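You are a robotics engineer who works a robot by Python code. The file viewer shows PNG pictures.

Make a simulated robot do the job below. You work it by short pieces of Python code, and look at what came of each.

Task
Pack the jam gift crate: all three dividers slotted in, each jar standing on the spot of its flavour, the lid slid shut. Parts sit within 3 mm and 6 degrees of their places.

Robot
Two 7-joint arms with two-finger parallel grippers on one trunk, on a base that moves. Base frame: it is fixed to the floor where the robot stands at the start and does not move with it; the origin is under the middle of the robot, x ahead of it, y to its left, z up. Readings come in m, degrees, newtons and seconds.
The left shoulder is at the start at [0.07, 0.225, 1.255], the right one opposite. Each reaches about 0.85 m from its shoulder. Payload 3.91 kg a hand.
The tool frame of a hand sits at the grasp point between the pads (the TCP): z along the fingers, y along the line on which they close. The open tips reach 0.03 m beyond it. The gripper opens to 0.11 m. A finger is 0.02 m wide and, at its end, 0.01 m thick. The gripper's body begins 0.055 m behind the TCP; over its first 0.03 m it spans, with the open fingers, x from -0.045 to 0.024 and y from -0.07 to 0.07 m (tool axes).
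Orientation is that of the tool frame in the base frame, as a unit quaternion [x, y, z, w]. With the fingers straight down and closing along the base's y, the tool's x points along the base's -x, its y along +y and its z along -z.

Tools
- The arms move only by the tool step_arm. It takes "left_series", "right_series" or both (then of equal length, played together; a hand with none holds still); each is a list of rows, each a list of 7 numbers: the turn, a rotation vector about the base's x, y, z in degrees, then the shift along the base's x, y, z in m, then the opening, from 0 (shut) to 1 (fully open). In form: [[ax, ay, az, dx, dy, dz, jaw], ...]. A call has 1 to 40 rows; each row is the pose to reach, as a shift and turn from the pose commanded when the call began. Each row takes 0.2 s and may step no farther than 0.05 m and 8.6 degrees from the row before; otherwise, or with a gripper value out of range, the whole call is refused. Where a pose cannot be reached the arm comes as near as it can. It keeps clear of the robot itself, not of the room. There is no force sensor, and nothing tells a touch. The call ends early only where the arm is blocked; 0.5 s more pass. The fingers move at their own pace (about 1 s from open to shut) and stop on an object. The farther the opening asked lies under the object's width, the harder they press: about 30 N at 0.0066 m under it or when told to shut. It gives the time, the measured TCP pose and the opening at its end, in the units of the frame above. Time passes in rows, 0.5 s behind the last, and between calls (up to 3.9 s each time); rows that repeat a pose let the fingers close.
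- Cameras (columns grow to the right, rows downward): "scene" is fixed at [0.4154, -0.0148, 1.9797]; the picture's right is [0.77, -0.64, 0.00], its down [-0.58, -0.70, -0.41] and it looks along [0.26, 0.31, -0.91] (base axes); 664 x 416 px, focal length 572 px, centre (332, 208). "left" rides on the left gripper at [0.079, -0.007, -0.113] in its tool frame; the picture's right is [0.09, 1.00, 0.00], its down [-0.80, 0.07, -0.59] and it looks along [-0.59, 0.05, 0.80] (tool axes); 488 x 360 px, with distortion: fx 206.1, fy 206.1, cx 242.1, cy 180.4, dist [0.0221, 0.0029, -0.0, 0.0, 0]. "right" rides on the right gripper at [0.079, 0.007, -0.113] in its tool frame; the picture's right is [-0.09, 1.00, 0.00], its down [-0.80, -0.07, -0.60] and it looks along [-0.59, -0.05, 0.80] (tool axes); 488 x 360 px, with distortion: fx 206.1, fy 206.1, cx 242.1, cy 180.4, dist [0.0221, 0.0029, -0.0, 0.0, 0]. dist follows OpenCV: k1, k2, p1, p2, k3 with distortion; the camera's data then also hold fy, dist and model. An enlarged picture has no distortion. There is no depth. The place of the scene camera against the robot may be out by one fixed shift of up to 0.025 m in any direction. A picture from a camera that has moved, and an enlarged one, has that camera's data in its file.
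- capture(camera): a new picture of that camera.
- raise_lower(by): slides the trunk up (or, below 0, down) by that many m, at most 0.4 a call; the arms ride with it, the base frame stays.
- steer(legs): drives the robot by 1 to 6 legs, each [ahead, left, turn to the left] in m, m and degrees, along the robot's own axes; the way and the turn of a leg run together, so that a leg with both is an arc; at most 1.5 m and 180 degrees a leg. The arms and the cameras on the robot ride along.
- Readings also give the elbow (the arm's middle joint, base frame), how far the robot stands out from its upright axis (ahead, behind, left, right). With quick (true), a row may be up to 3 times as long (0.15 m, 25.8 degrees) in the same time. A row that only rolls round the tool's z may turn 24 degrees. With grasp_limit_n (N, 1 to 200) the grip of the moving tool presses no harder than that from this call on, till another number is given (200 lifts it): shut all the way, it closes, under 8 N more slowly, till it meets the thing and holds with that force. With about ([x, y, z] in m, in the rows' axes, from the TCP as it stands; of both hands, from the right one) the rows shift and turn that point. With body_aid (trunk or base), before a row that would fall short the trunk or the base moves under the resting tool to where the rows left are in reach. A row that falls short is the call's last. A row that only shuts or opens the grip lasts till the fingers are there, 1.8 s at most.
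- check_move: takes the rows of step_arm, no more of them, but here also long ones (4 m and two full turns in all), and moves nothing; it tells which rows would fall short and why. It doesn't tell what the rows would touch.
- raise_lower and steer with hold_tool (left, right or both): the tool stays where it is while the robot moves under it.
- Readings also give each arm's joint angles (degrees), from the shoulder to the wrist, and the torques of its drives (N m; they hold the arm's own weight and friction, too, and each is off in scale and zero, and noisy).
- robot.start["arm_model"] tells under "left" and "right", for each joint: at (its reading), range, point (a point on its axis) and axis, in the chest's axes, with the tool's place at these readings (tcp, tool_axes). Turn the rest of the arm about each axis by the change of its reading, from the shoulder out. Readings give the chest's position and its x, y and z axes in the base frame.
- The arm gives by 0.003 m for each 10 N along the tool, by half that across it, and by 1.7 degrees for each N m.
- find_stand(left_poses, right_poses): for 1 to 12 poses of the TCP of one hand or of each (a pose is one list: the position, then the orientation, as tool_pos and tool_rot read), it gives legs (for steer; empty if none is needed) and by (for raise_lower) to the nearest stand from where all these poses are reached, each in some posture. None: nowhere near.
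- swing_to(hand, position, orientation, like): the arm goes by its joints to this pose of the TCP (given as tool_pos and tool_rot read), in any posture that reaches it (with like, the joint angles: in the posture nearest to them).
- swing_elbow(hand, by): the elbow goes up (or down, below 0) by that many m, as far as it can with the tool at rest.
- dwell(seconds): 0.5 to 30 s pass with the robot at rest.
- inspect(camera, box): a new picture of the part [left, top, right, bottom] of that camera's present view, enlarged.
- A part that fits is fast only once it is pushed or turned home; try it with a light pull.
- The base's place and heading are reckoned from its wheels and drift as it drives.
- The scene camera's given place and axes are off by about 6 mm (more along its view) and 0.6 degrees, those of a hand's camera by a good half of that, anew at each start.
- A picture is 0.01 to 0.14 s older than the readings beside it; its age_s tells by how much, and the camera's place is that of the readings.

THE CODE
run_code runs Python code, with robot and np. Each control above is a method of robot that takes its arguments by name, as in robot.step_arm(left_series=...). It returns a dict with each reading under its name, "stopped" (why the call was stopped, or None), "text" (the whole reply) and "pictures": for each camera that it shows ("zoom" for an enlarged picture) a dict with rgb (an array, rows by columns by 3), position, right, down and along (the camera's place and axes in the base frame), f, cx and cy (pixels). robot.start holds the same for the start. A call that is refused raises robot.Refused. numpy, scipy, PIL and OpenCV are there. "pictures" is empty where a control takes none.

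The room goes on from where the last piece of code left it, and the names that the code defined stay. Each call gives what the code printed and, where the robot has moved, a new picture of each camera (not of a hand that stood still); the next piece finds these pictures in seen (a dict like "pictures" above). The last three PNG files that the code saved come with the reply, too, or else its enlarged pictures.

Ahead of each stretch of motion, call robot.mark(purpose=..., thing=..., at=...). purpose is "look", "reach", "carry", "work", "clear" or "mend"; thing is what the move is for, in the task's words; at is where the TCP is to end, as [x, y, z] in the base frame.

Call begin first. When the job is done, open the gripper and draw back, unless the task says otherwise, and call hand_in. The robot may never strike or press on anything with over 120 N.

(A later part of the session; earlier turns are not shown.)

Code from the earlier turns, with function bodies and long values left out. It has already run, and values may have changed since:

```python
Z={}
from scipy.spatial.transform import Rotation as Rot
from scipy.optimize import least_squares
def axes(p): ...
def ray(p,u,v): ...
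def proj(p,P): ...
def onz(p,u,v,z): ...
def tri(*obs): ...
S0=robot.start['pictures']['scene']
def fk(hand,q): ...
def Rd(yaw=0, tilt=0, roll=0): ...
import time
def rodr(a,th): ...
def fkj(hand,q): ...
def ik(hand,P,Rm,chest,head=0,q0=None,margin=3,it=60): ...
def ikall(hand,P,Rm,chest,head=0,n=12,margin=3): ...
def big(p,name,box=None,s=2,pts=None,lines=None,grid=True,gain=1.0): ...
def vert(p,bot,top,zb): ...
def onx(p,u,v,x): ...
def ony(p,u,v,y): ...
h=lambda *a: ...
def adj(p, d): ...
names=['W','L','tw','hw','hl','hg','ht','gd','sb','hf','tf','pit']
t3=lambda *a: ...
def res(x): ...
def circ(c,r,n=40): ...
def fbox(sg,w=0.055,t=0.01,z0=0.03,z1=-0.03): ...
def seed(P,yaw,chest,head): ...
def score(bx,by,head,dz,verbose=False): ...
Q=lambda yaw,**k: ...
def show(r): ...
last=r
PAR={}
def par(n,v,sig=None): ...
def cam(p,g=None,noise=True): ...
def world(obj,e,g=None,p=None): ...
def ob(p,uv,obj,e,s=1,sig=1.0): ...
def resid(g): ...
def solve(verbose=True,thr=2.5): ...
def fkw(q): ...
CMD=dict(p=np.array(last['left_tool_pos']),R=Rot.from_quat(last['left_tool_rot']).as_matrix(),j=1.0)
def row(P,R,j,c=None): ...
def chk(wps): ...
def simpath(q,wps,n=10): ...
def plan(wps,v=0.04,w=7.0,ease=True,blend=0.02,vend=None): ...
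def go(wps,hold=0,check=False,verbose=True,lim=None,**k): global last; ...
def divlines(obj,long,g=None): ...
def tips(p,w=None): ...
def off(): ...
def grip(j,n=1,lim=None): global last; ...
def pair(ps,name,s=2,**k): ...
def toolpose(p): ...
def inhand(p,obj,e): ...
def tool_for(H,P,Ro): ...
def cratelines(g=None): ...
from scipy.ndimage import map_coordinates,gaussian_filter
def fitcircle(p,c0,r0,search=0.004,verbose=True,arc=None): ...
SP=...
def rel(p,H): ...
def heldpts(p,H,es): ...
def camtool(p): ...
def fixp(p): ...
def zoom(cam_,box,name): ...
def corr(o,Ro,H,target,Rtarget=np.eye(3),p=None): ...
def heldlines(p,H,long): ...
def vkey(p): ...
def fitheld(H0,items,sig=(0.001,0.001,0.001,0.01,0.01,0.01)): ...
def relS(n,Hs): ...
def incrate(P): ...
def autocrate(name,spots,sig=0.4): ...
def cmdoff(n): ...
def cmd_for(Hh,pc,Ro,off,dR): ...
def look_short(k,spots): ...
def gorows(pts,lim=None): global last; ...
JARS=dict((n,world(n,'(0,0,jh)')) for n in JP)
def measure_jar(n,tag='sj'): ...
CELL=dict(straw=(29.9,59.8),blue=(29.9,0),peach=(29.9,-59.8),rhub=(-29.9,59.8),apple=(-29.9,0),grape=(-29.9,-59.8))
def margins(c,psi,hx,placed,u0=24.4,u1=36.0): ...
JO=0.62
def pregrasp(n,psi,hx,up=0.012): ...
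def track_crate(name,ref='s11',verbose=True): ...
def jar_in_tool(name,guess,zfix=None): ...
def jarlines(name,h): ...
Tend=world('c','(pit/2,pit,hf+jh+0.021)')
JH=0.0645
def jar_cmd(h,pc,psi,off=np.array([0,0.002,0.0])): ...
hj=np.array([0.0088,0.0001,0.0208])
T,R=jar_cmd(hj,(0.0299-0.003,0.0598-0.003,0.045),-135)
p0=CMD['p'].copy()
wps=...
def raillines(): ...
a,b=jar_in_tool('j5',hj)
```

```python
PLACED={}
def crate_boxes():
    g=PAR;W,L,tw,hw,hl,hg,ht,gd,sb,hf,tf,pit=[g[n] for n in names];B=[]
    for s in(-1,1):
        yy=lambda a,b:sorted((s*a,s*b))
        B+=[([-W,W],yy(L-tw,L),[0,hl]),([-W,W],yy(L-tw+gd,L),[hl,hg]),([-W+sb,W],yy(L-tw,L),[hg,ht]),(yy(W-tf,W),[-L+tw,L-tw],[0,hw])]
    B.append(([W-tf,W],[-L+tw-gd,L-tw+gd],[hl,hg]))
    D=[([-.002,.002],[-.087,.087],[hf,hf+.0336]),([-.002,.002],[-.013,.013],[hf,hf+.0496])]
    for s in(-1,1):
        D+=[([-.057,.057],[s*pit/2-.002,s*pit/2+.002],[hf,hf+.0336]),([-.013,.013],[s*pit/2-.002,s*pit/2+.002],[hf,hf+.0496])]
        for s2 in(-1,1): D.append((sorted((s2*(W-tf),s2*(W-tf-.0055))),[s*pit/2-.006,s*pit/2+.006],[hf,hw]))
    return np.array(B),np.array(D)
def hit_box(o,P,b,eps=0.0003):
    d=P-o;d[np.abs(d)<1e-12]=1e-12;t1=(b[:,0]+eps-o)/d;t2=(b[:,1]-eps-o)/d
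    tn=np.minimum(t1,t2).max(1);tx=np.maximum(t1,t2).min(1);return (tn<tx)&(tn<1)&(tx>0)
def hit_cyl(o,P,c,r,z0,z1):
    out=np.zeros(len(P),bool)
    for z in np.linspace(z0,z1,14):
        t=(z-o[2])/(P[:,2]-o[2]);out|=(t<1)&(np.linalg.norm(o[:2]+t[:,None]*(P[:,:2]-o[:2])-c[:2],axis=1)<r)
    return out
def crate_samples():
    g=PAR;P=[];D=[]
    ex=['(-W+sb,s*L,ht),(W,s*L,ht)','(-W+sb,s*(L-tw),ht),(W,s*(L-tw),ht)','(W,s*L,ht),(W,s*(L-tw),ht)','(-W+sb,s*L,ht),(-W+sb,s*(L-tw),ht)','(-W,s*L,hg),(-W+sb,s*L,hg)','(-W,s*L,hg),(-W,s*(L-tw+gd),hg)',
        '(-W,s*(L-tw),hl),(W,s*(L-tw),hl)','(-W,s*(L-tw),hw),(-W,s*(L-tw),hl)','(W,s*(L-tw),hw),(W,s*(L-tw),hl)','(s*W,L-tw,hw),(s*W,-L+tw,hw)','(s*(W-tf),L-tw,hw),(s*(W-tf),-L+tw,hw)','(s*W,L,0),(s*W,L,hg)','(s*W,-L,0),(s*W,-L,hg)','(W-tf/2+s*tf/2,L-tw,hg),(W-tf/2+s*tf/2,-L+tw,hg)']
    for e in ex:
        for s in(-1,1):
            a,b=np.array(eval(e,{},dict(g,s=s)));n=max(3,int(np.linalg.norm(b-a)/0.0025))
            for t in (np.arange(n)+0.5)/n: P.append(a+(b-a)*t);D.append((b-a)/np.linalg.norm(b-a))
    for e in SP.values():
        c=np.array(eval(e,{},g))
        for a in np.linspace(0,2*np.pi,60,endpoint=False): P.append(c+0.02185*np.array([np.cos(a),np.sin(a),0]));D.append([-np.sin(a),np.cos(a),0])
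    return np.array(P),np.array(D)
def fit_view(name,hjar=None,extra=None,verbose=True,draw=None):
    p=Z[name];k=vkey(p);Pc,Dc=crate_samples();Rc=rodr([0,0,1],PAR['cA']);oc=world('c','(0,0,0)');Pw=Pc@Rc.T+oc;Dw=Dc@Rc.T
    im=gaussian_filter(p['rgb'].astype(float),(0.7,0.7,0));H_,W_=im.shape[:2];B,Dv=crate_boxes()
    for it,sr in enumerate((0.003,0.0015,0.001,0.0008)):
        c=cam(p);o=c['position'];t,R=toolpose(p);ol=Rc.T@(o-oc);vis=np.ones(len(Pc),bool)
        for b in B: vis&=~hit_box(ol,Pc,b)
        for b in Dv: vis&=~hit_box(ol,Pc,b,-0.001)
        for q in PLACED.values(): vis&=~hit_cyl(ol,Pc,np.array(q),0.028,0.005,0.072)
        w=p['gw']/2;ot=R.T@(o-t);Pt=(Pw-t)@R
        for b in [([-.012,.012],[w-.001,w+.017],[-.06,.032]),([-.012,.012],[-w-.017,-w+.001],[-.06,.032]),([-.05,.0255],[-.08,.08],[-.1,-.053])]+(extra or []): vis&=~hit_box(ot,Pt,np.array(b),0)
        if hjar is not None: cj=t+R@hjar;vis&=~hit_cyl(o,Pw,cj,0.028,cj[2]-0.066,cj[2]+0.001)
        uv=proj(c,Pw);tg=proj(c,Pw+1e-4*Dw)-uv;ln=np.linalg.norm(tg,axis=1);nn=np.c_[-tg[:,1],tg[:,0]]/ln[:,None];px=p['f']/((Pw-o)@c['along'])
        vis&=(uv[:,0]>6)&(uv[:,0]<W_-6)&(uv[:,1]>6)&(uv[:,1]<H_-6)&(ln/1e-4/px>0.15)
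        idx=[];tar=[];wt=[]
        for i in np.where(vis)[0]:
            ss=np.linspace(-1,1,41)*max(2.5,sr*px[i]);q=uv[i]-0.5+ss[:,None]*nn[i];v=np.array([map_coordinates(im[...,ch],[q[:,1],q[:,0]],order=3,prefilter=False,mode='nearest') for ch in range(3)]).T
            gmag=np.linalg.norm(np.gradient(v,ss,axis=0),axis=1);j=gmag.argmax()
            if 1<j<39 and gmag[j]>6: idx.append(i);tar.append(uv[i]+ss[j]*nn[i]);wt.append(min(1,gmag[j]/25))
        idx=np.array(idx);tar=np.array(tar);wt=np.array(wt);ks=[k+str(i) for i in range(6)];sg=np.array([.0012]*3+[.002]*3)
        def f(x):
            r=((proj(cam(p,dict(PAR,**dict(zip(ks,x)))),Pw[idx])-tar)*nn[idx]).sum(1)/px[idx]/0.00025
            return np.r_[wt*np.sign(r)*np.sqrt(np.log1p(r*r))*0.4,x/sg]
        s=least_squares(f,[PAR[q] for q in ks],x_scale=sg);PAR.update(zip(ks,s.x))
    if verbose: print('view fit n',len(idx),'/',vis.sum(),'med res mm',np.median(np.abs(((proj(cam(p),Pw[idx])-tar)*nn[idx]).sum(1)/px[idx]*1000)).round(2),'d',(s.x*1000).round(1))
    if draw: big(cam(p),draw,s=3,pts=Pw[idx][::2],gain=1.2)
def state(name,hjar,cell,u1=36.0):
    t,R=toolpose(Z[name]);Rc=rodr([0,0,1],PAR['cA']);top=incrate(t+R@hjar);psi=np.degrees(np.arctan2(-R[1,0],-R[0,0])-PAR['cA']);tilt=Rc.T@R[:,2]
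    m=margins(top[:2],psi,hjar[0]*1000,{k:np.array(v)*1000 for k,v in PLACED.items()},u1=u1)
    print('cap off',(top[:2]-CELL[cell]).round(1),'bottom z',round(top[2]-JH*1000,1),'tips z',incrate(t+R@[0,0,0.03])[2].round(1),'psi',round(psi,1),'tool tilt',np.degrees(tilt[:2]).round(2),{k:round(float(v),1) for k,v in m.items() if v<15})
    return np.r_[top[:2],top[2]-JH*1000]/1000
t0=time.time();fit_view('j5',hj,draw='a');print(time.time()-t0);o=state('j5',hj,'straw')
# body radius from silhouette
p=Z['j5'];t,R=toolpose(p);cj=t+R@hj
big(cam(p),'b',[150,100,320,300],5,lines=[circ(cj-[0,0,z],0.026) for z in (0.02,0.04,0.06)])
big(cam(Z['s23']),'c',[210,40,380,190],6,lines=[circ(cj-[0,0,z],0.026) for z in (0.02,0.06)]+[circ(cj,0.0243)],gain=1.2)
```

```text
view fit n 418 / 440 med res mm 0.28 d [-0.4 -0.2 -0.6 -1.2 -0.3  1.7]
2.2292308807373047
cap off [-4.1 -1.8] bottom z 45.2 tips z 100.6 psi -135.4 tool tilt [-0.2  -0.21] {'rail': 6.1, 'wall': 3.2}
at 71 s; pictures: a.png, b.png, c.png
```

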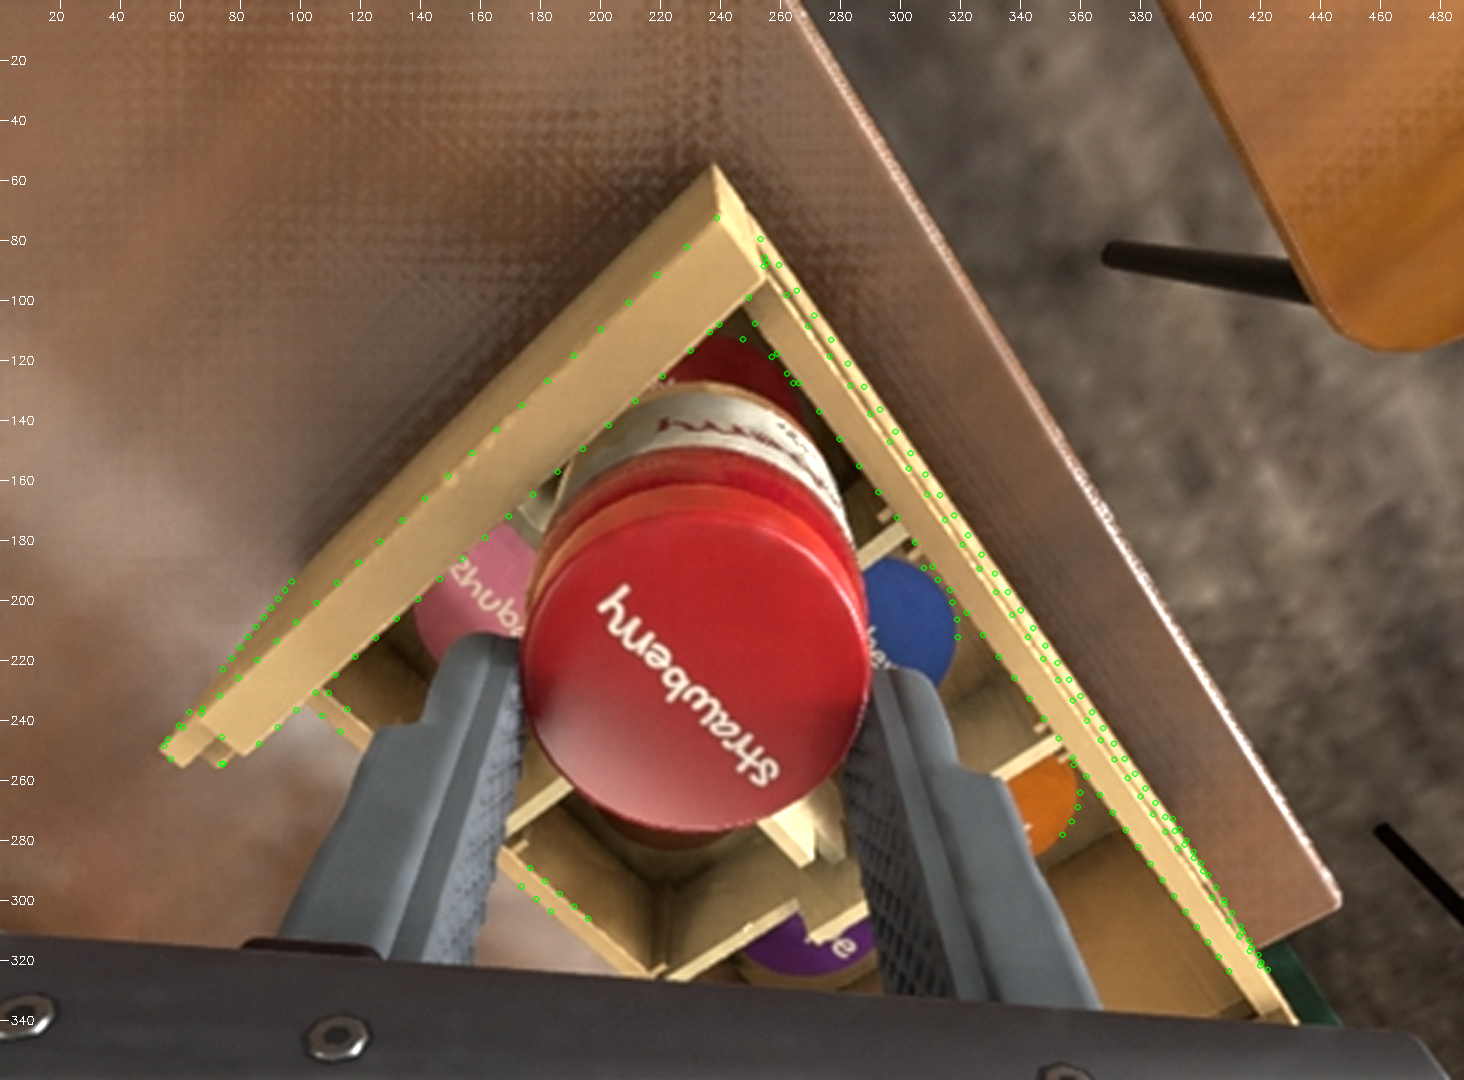

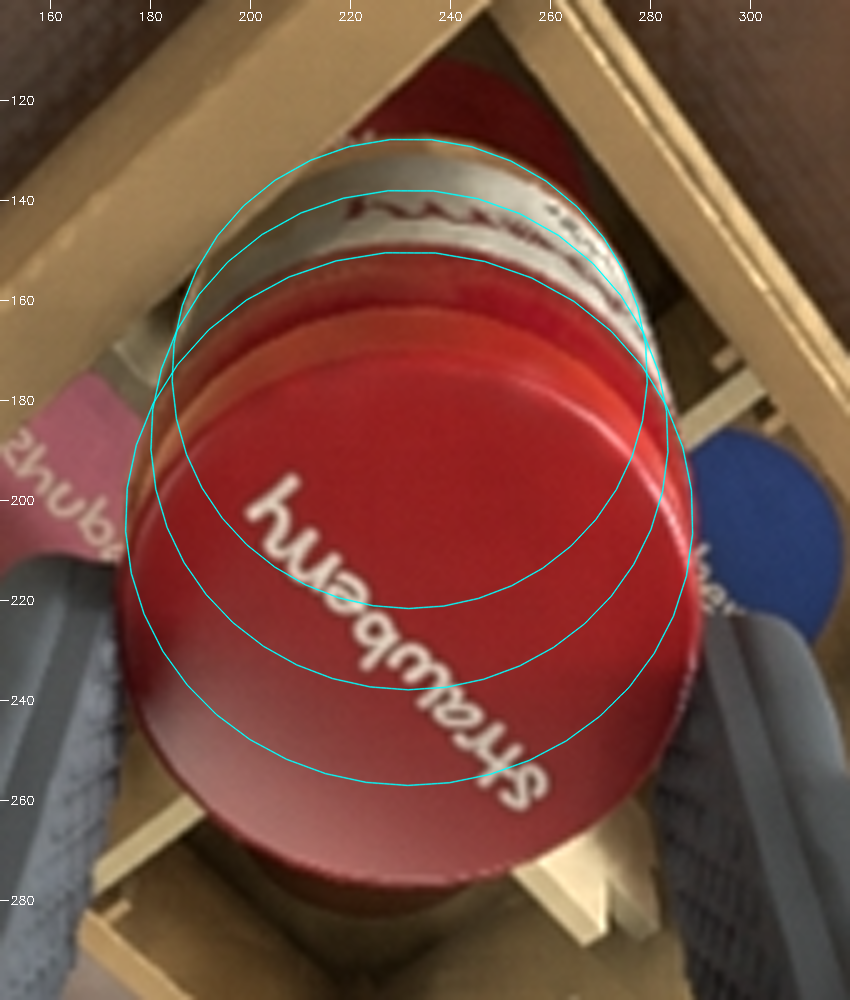

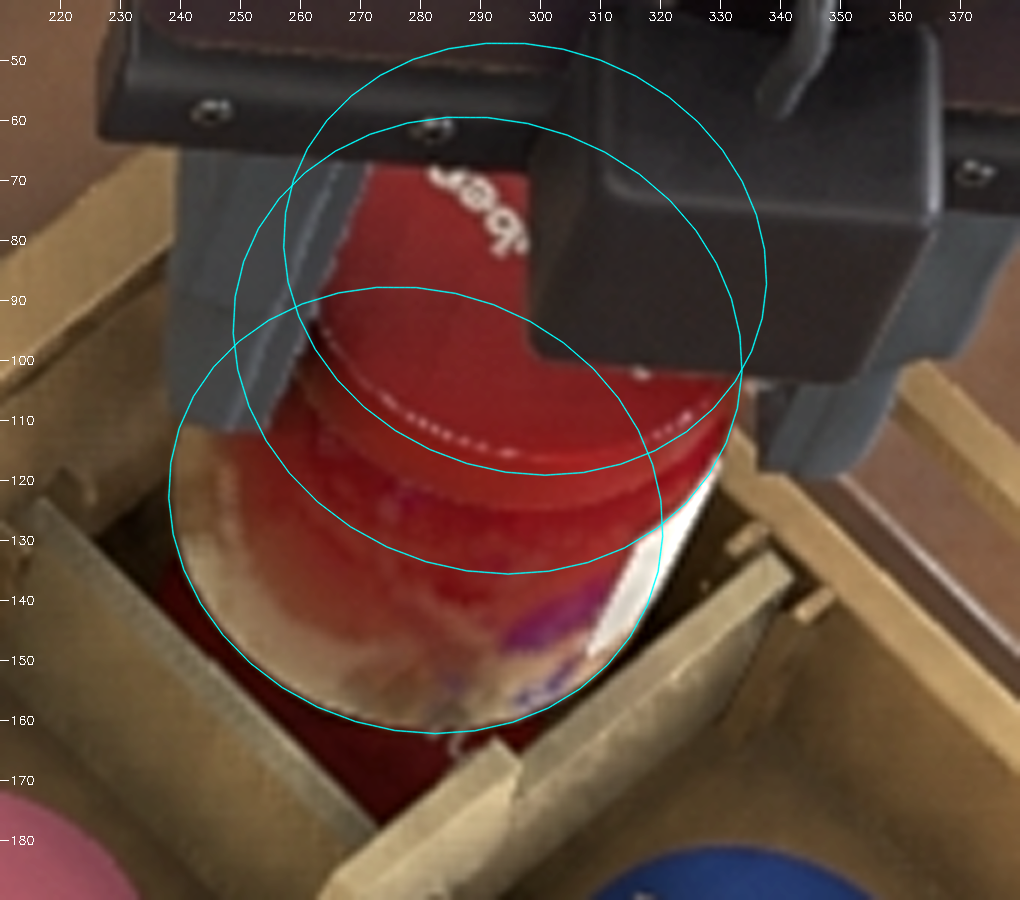

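```python
def Rcr(): return rodr([0,0,1],PAR['cA'])
d=Rcr()@(np.array([0.0299-0.0010,0.0598-0.0008,0.032])-o);p0=CMD['p'].copy();R=CMD['R']
r=gorows([(p0+[d[0]*.7,d[1]*.7,-0.001],R,0),(p0+[d[0],d[1],-0.003],R,0),(p0+[d[0],d[1],-0.008],R,0),(p0+d,R,0)])
def look_jar(k,cell,box=(110,20,390,215),u1=36.0,held=True):
    zoom('left',box,'j%d'%k);zoom('scene',[400,165,520,285],'sj%d'%k);track_crate('sj%d'%k)
    if held: jar_in_tool('j%d'%k,hj)
    fit_view('j%d'%k,hj);o=state('j%d'%k,hj,cell,u1);return o
o=look_jar(6,'straw')
big(Z['j6'],'a',s=3,gain=1.2);t,R_=toolpose(Z['j6']);cj=t+R_@hj
big(cam(Z['sj6']),'c',[190,20,400,200],5,lines=[circ(cj,0.0243)],gain=1.2)
```

```text
t 72.0 err [0.9 2.9 0.8] grip 0.048 tau [15.34, 1.6, 6.24, -1.48, 0.0, -0.07, -0.17]
crate moved mm [-0.6   0.22] deg 0.17 n 6 rms mm 0.08
jar in tool mm [ 8.6  0.5 20.8] r 24.05  by radius [ 7.8  0.5 22.2]
view fit n 334 / 401 med res mm 0.2 d [-0.3  0.1  0.2 -1.1 -2.3  0.2]
cap off [-0.7 -1.7] bottom z 32.5 tips z 87.8 psi -135.4 tool tilt [-0.17 -0.2 ] {'rail': 2.7, 'wall': 3.1}
at 72 s; pictures: scene, left, a.png, c.png
```

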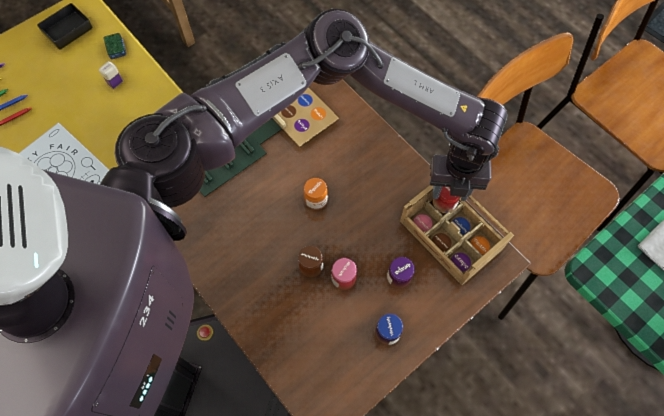

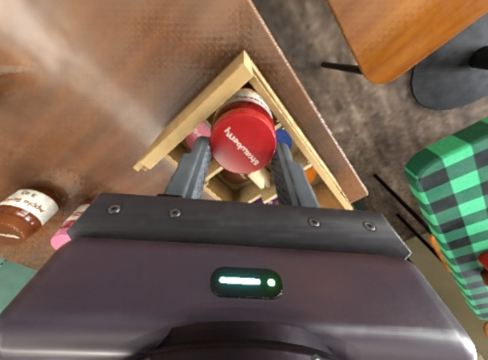

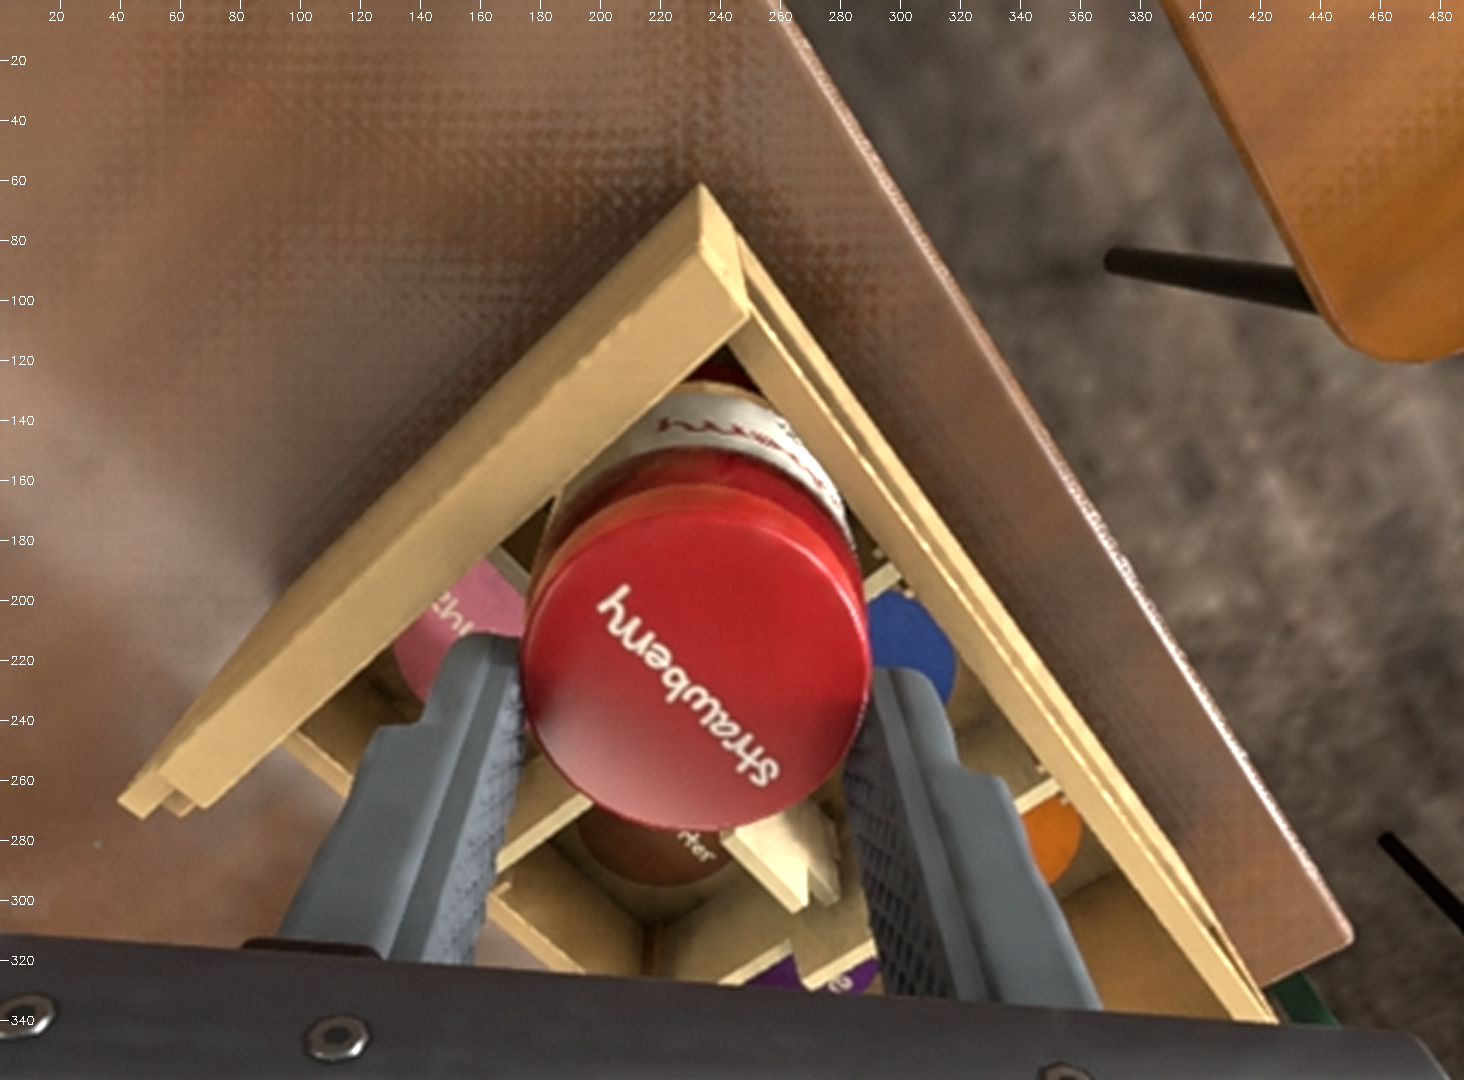

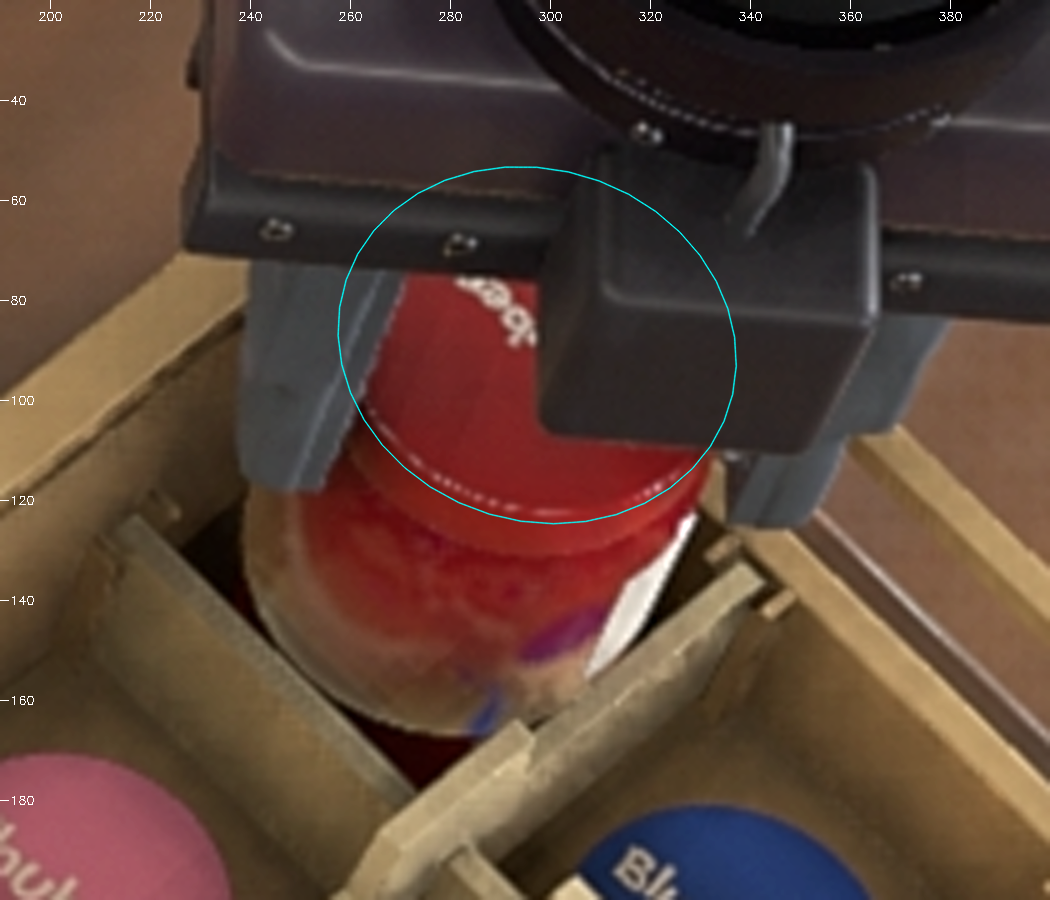

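```python
d=Rcr()@(np.array([0.0299-0.0008,0.0598-0.0006,0.0043])-o);p0=CMD['p'].copy();R=CMD['R']
r=gorows([(p0+[d[0],d[1],z],R,0) for z in (-0.002,-0.007,-0.014,-0.020,-0.025,d[2])])
o=look_jar(7,'straw')
big(Z['j7'],'a',s=3,gain=1.2)
```

```text
t 73.3 err [1.7 2.9 1.6] grip 0.048 tau [14.34, 1.41, 5.27, -1.35, 0.17, -0.01, -0.15]
crate moved mm [-0.59  0.23] deg 0.17 n 6 rms mm 0.07
jar in tool mm [ 8.6  0.5 20.8] r 24.01  by radius [ 7.8  0.6 22.5]
view fit n 273 / 304 med res mm 0.13 d [-0.6  0.9  1.4  0.1 -0.7 -0. ]
cap off [ 0.6 -1.2] bottom z 5.4 tips z 60.7 psi -135.3 tool tilt [-0.17 -0.06] {'rail': 1.4, 'wall': 2.7}
at 73 s; pictures: scene, left, a.png
```

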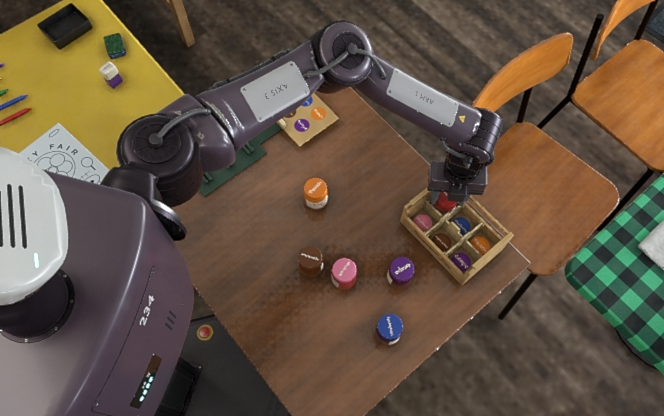

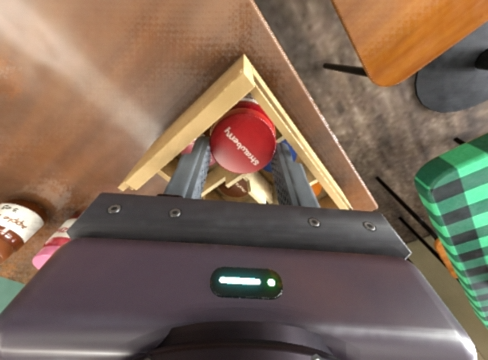

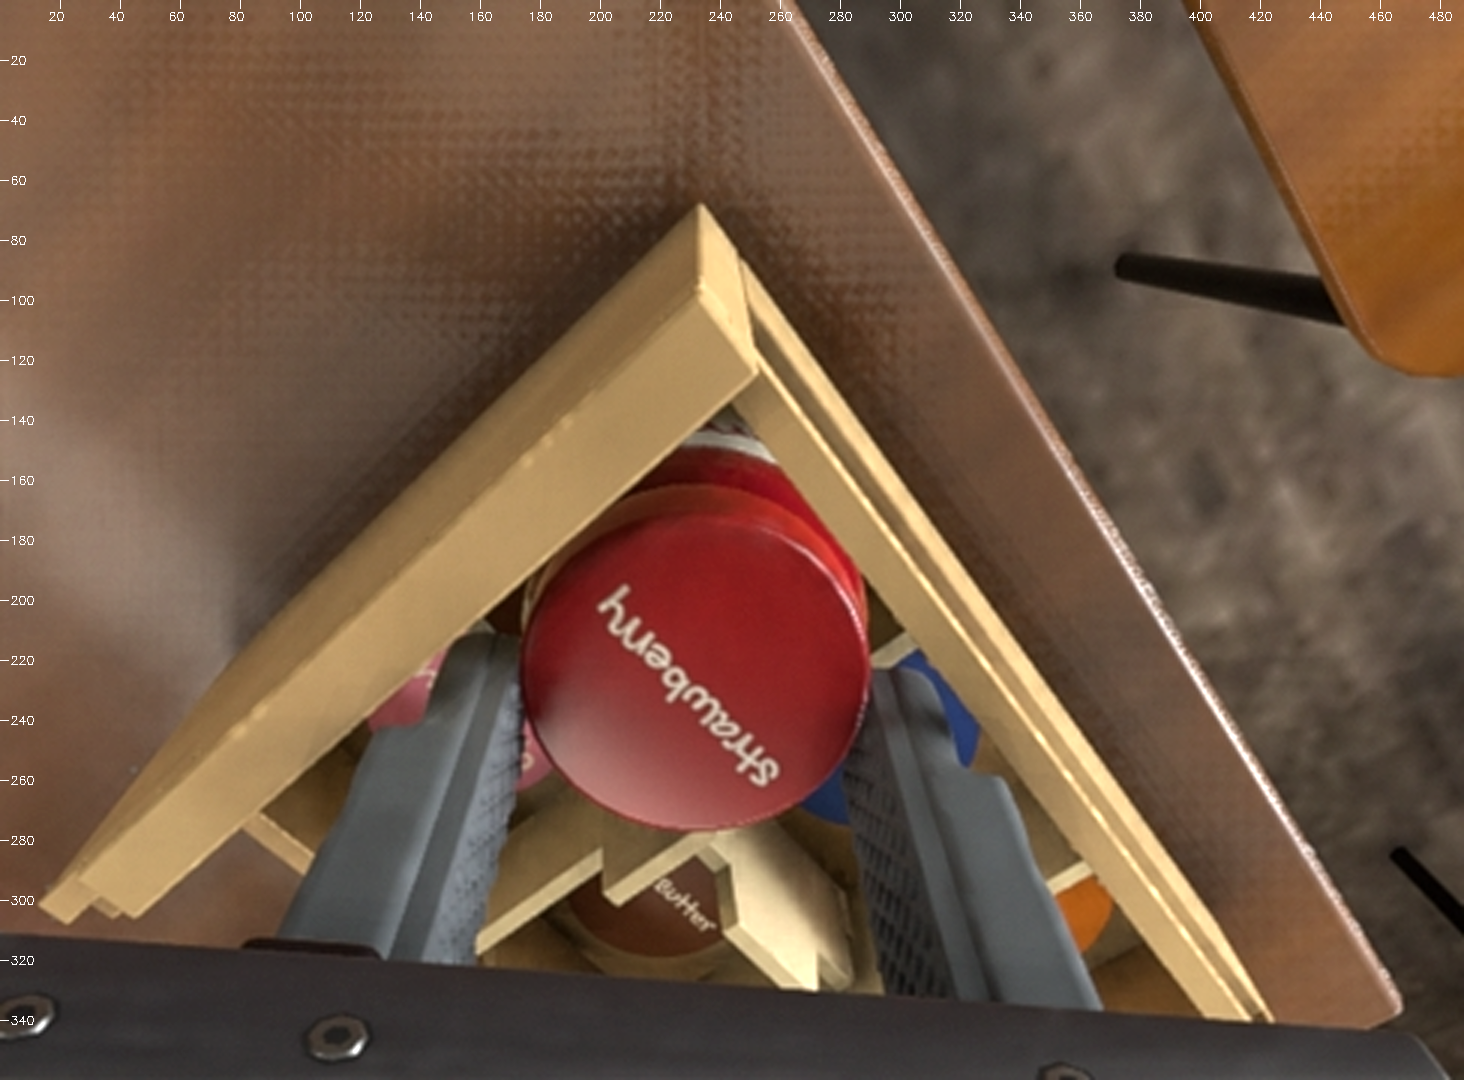

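```python
def release(thing,back,jaw=0.4660):
    p0=CMD['p'].copy();R=CMD['R']
    robot.mark(purpose='clear',thing=thing,at=(p0+back*R[:,0]+[0,0,0.05]).tolist())
    grip(jaw);return p0,R
p0,R=release('strawberry jar',-0.005)
JARS['peach']=measure_jar('peach')
T,Rg=pregrasp('peach',-45,-0.0085)
b=-0.005*R[:,0]
wps=[(p0+b+[0,0,0.004],R,0.466),(p0+b+[0,0,0.032],R,0.466),(p0+2*b+[0,0,0.05],R,0.48),(T+[0.02,-0.02,0.025],Rg,JO),(T,Rg,JO)]
go(wps,check=True,blend=0.004,w=8.0)
robot.mark(purpose='reach',thing='peach jar',at=(T-[0,0,0.022]).tolist())
pre=[(p0+0.6*b+[0,0,0.001],R,0.466),(p0+b+[0,0,0.008],R,0.466),(p0+b+[0,0,0.025],R,0.466),(p0+1.5*b+[0,0,0.048],R,0.47)]
def plan_from(p,wps,**k):
    sv=dict(CMD);CMD.update(p=np.array(p[0]),R=p[1],j=p[2]);out=plan(wps,**k);CMD.update(sv);return out
pts=pre+plan_from(pre[-1],wps[3:],blend=0.01,w=8.0)
r=gorows(pts+[pts[-1]]);print(r['left_joint angles'])
def approach_jar(n,k,hx):
    zoom('left',[150,40,340,205],'j%d'%k);p=Z['j%d'%k];g=Rot.from_quat(p['tq']).as_matrix().T@(JARS[n]-p['tp']);print('guess',g*1000)
    a,b=jar_in_tool('j%d'%k,g);big(cam(p),'a',s=2,lines=jarlines('j%d'%k,a));return a,b
a,b=approach_jar('peach',8,-0.0085)
def check_crate(k,jars):
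    zoom('scene',[400,165,520,285],'sc%d'%k);track_crate('sc%d'%k);out={}
    for n in jars:
        c0=world('c',(CELL[n][0]/1000,CELL[n][1]/1000,PAR['hf']+PAR['jh']));u,v=proj(cam(dict(S0,cam='scene')),c0)[0];zoom('scene',[u-50,v-31,u+50,v+31],'cj'+n)
        uv,c_,r_=fitcircle('cj'+n,c0,0.0241,search=0.003,verbose=False);out[n]=incrate(c_)[:2];print(n,'off',(out[n]-CELL[n]).round(1),'r',round(r_*1000,2))
    big(cam(Z['sc%d'%k]),'c',s=3,box=[110,0,560,416],gain=1.2,lines=[circ(world('c',(CELL[n][0]/1000,CELL[n][1]/1000,PAR['hf']+PAR['jh'])),0.0243) for n in jars]);return out
check_crate(8,['straw'])
```

```text
t 74.1 grip 0.051 [0.9522, 0.2329, 0.8895] None [14.55, 1.77, 5.38, -1.65, 0.04, -0.07, -0.11]
peach [749.1 435.4 864.7] 24.42 [749.4 435.6 864.7] 24.17 was [749.3 435.2 864.7]
16 every row is in reach
t 79.4 err [0.4 3.7 2.2] grip 0.0681 tau [0.39, 1.41, 5.45, 2.09, 0.02, -0.01, -0.17]
[83.0, 114.8, -121.6, 120.5, -54.7, -15.5, 100.1]
guess [-8.7496 -2.4    43.3037]
jar in tool mm [-8.3 -0.3 43.3] r 24.17  by radius [-8.8 -0.2 44.2]
crate moved mm [-0.58  0.16] deg 0.14 n 7 rms mm 0.1
straw off [ 1.  -0.6] r 24.11
at 79 s; pictures: scene, left, a.png, c.png
```

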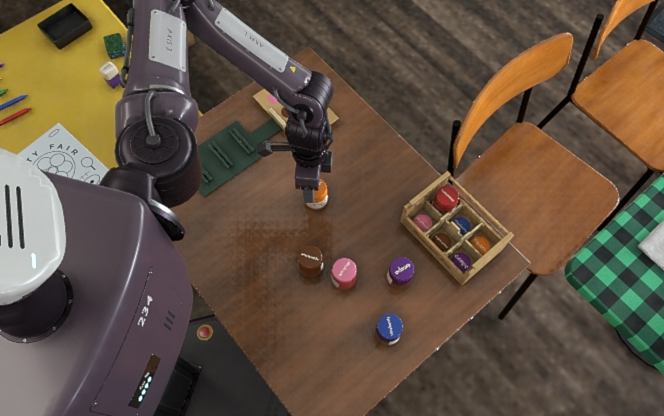

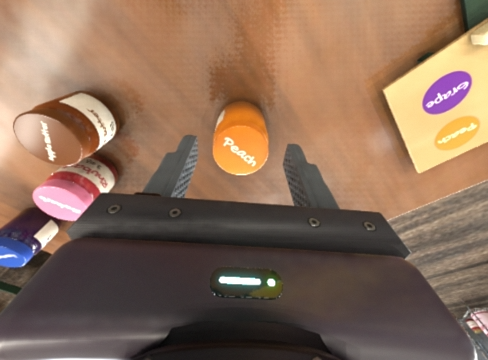

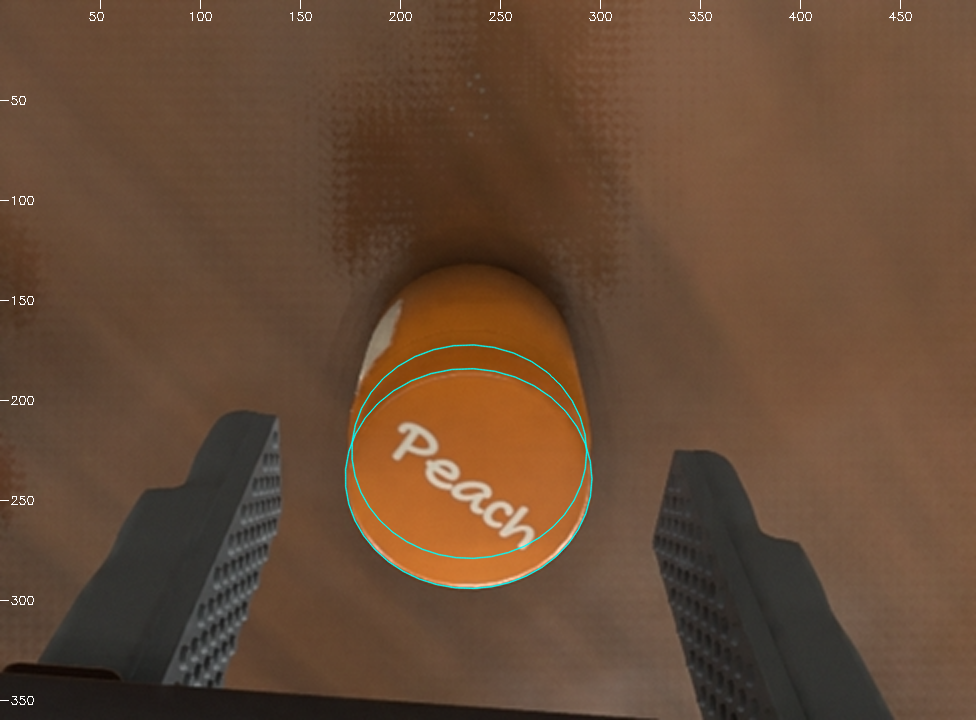

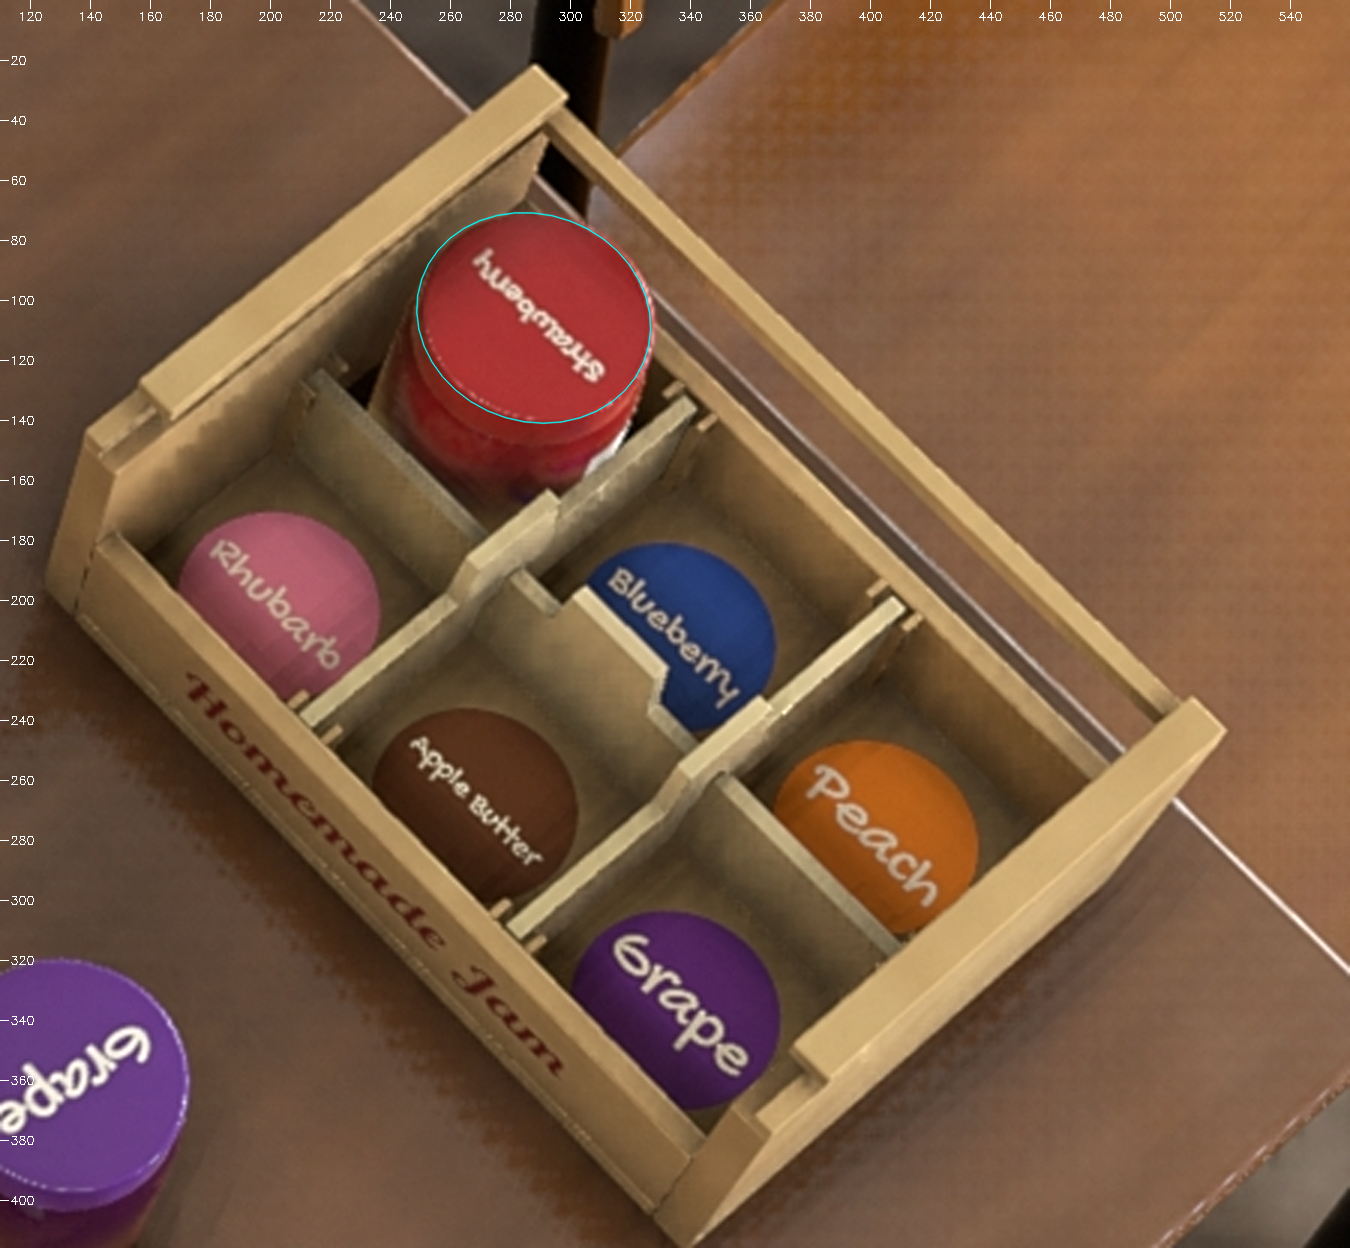

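```python
PLACED['straw']=(np.array(CELL['straw'])+[0.8,-0.9])/1000
def descend_grip(m,hx,k):
    d=CMD['R']@(m-[hx,0,0.0208])
    r=go([(CMD['p']+[d[0],d[1],-0.004],CMD['R'],JO),(CMD['p']+d,CMD['R'],0.56)],v=0.01,blend=0,verbose=False)
    zoom('left',[150,80,340,215],'j%d'%k);a,b=jar_in_tool('j%d'%k,[hx,0,0.0208]);return a,b
a,b=descend_grip((a+b)/2,-0.0081,9)
assert abs(a[0]+0.0081)<0.0012 and abs(a[1])<0.0025
r=grip(0.0)
zoom('left',[150,80,340,215],'j10');a,b=jar_in_tool('j10',a)
big(cam(Z['j10']),'a',s=2,lines=jarlines('j10',a))
```

```text
jar in tool mm [-8.9  0.5 20.8] r 24.27  by radius [-9.   0.5 21. ]
t 82.3 grip 0.0475 [0.743, 0.443, 0.8844] None [1.11, 1.99, 4.94, 2.04, 0.07, -0.11, -0.11]
jar in tool mm [-8.9 -0.  20.8] r 24.19  by radius [-9.2 -0.  21.4]
at 82 s; pictures: scene, left, a.png
```

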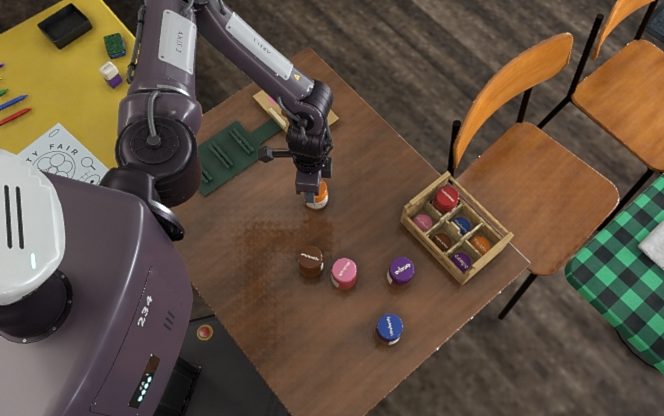

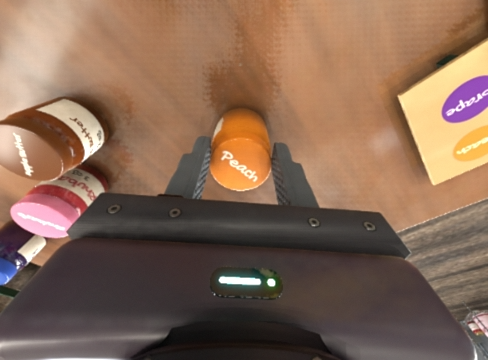

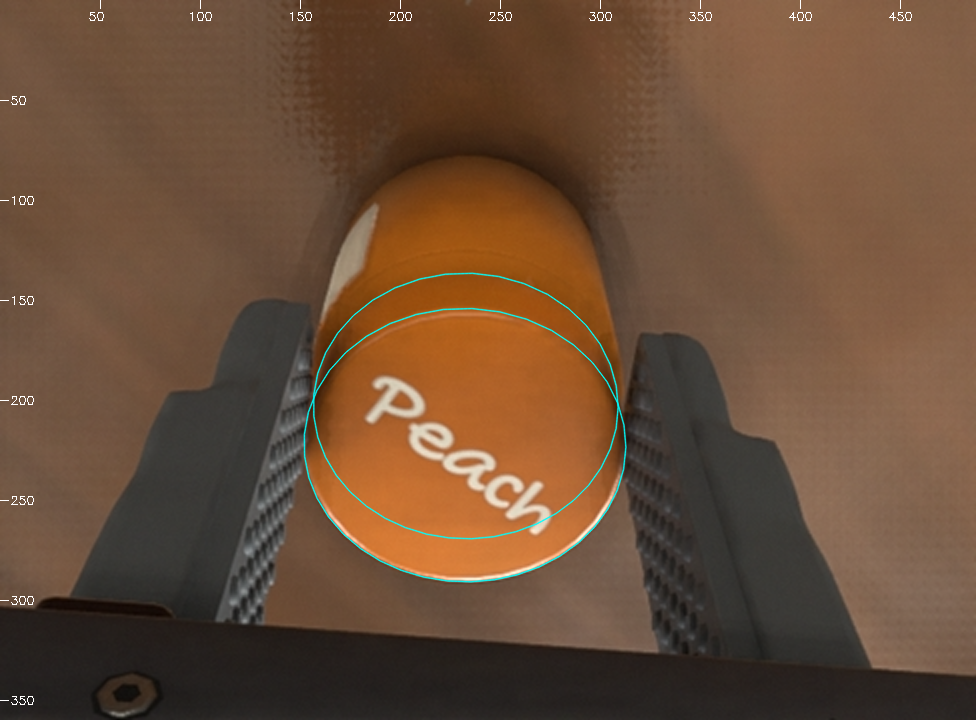

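```python
hj=np.array([-0.009,0,0.021]);a0=a.copy()
T,R=jar_cmd(hj,(0.0299-0.003,-0.0598+0.003,0.045),-47)
robot.mark(purpose='carry',thing='peach jar',at=(T-[0,0,0.04]).tolist())
r=go([(CMD['p']+[0.001,-0.002,0.015],CMD['R'],0)],v=0.01,blend=0,ease=False,verbose=False)
zoom('left',[150,80,340,215],'j11');a,b=jar_in_tool('j11',a0);print(last['left_grip_width'])
assert np.linalg.norm(a-a0)<0.0004
p0=CMD['p'].copy()
wps=[([p0[0]+0.025,p0[1]-0.04,0.968],CMD['R'],0),([p0[0]+0.06,p0[1]-0.10,0.982],CMD['R'],0),(T+[-0.025,0.035,0.048],R,0),(T+[-0.001,0.001,0.04],R,0),(T,R,0)]
rr=go(wps,check=True,blend=0.01,v=0.035)
assert 'every row' in rr['text']
r=go(wps,hold=1,blend=0.01,v=0.035)
o=look_jar(12,'peach',box=(110,10,400,215))
big(cam(Z['j12']),'a',s=3,gain=1.2,lines=cratelines()+raillines());t,R_=toolpose(Z['j12']);cj=t+R_@hj
big(cam(Z['sj12']),'c',[330,120,560,380],4,lines=[circ(cj,0.0243),circ(cj-[0,0,0.06],0.026)],gain=1.2)
```

```text
jar in tool mm [-8.8 -0.1 20.8] r 24.21  by radius [-9.1 -0.  21.3]
0.0475
15 every row is in reach
t 87.3 n 16 pos [0.9518, 0.1293, 0.93] err mm [ 0.9  2.4 -1.2] rot err [-0.36  0.03 -0.23] grip 0.0475 
 q [82.0, 44.1, -108.8, 46.7, -67.3, 12.1, 104.5] tau [19.85, 2.04, 5.33, -1.62, -0.03, 0.0, -0.12] chest [0.2579, 0.3331, 1.3362]
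crate moved mm [-0.6   0.15] deg 0.14 n 6 rms mm 0.1
jar in tool mm [-9.4  0.6 21. ] r 23.72  by radius [-11.5   0.8  24.3]
view fit n 395 / 410 med res mm 0.15 d [-1.6  0.2 -0.6 -0.5  0.5 -0.5]
cap off [-2.7  3.6] bottom z 43.8 tips z 99.3 psi -47.3 tool tilt [ 0.13 -0.35] {'rail': 3.8, 'wall': 6.4}
at 87 s; pictures: scene, left, a.png, c.png
```

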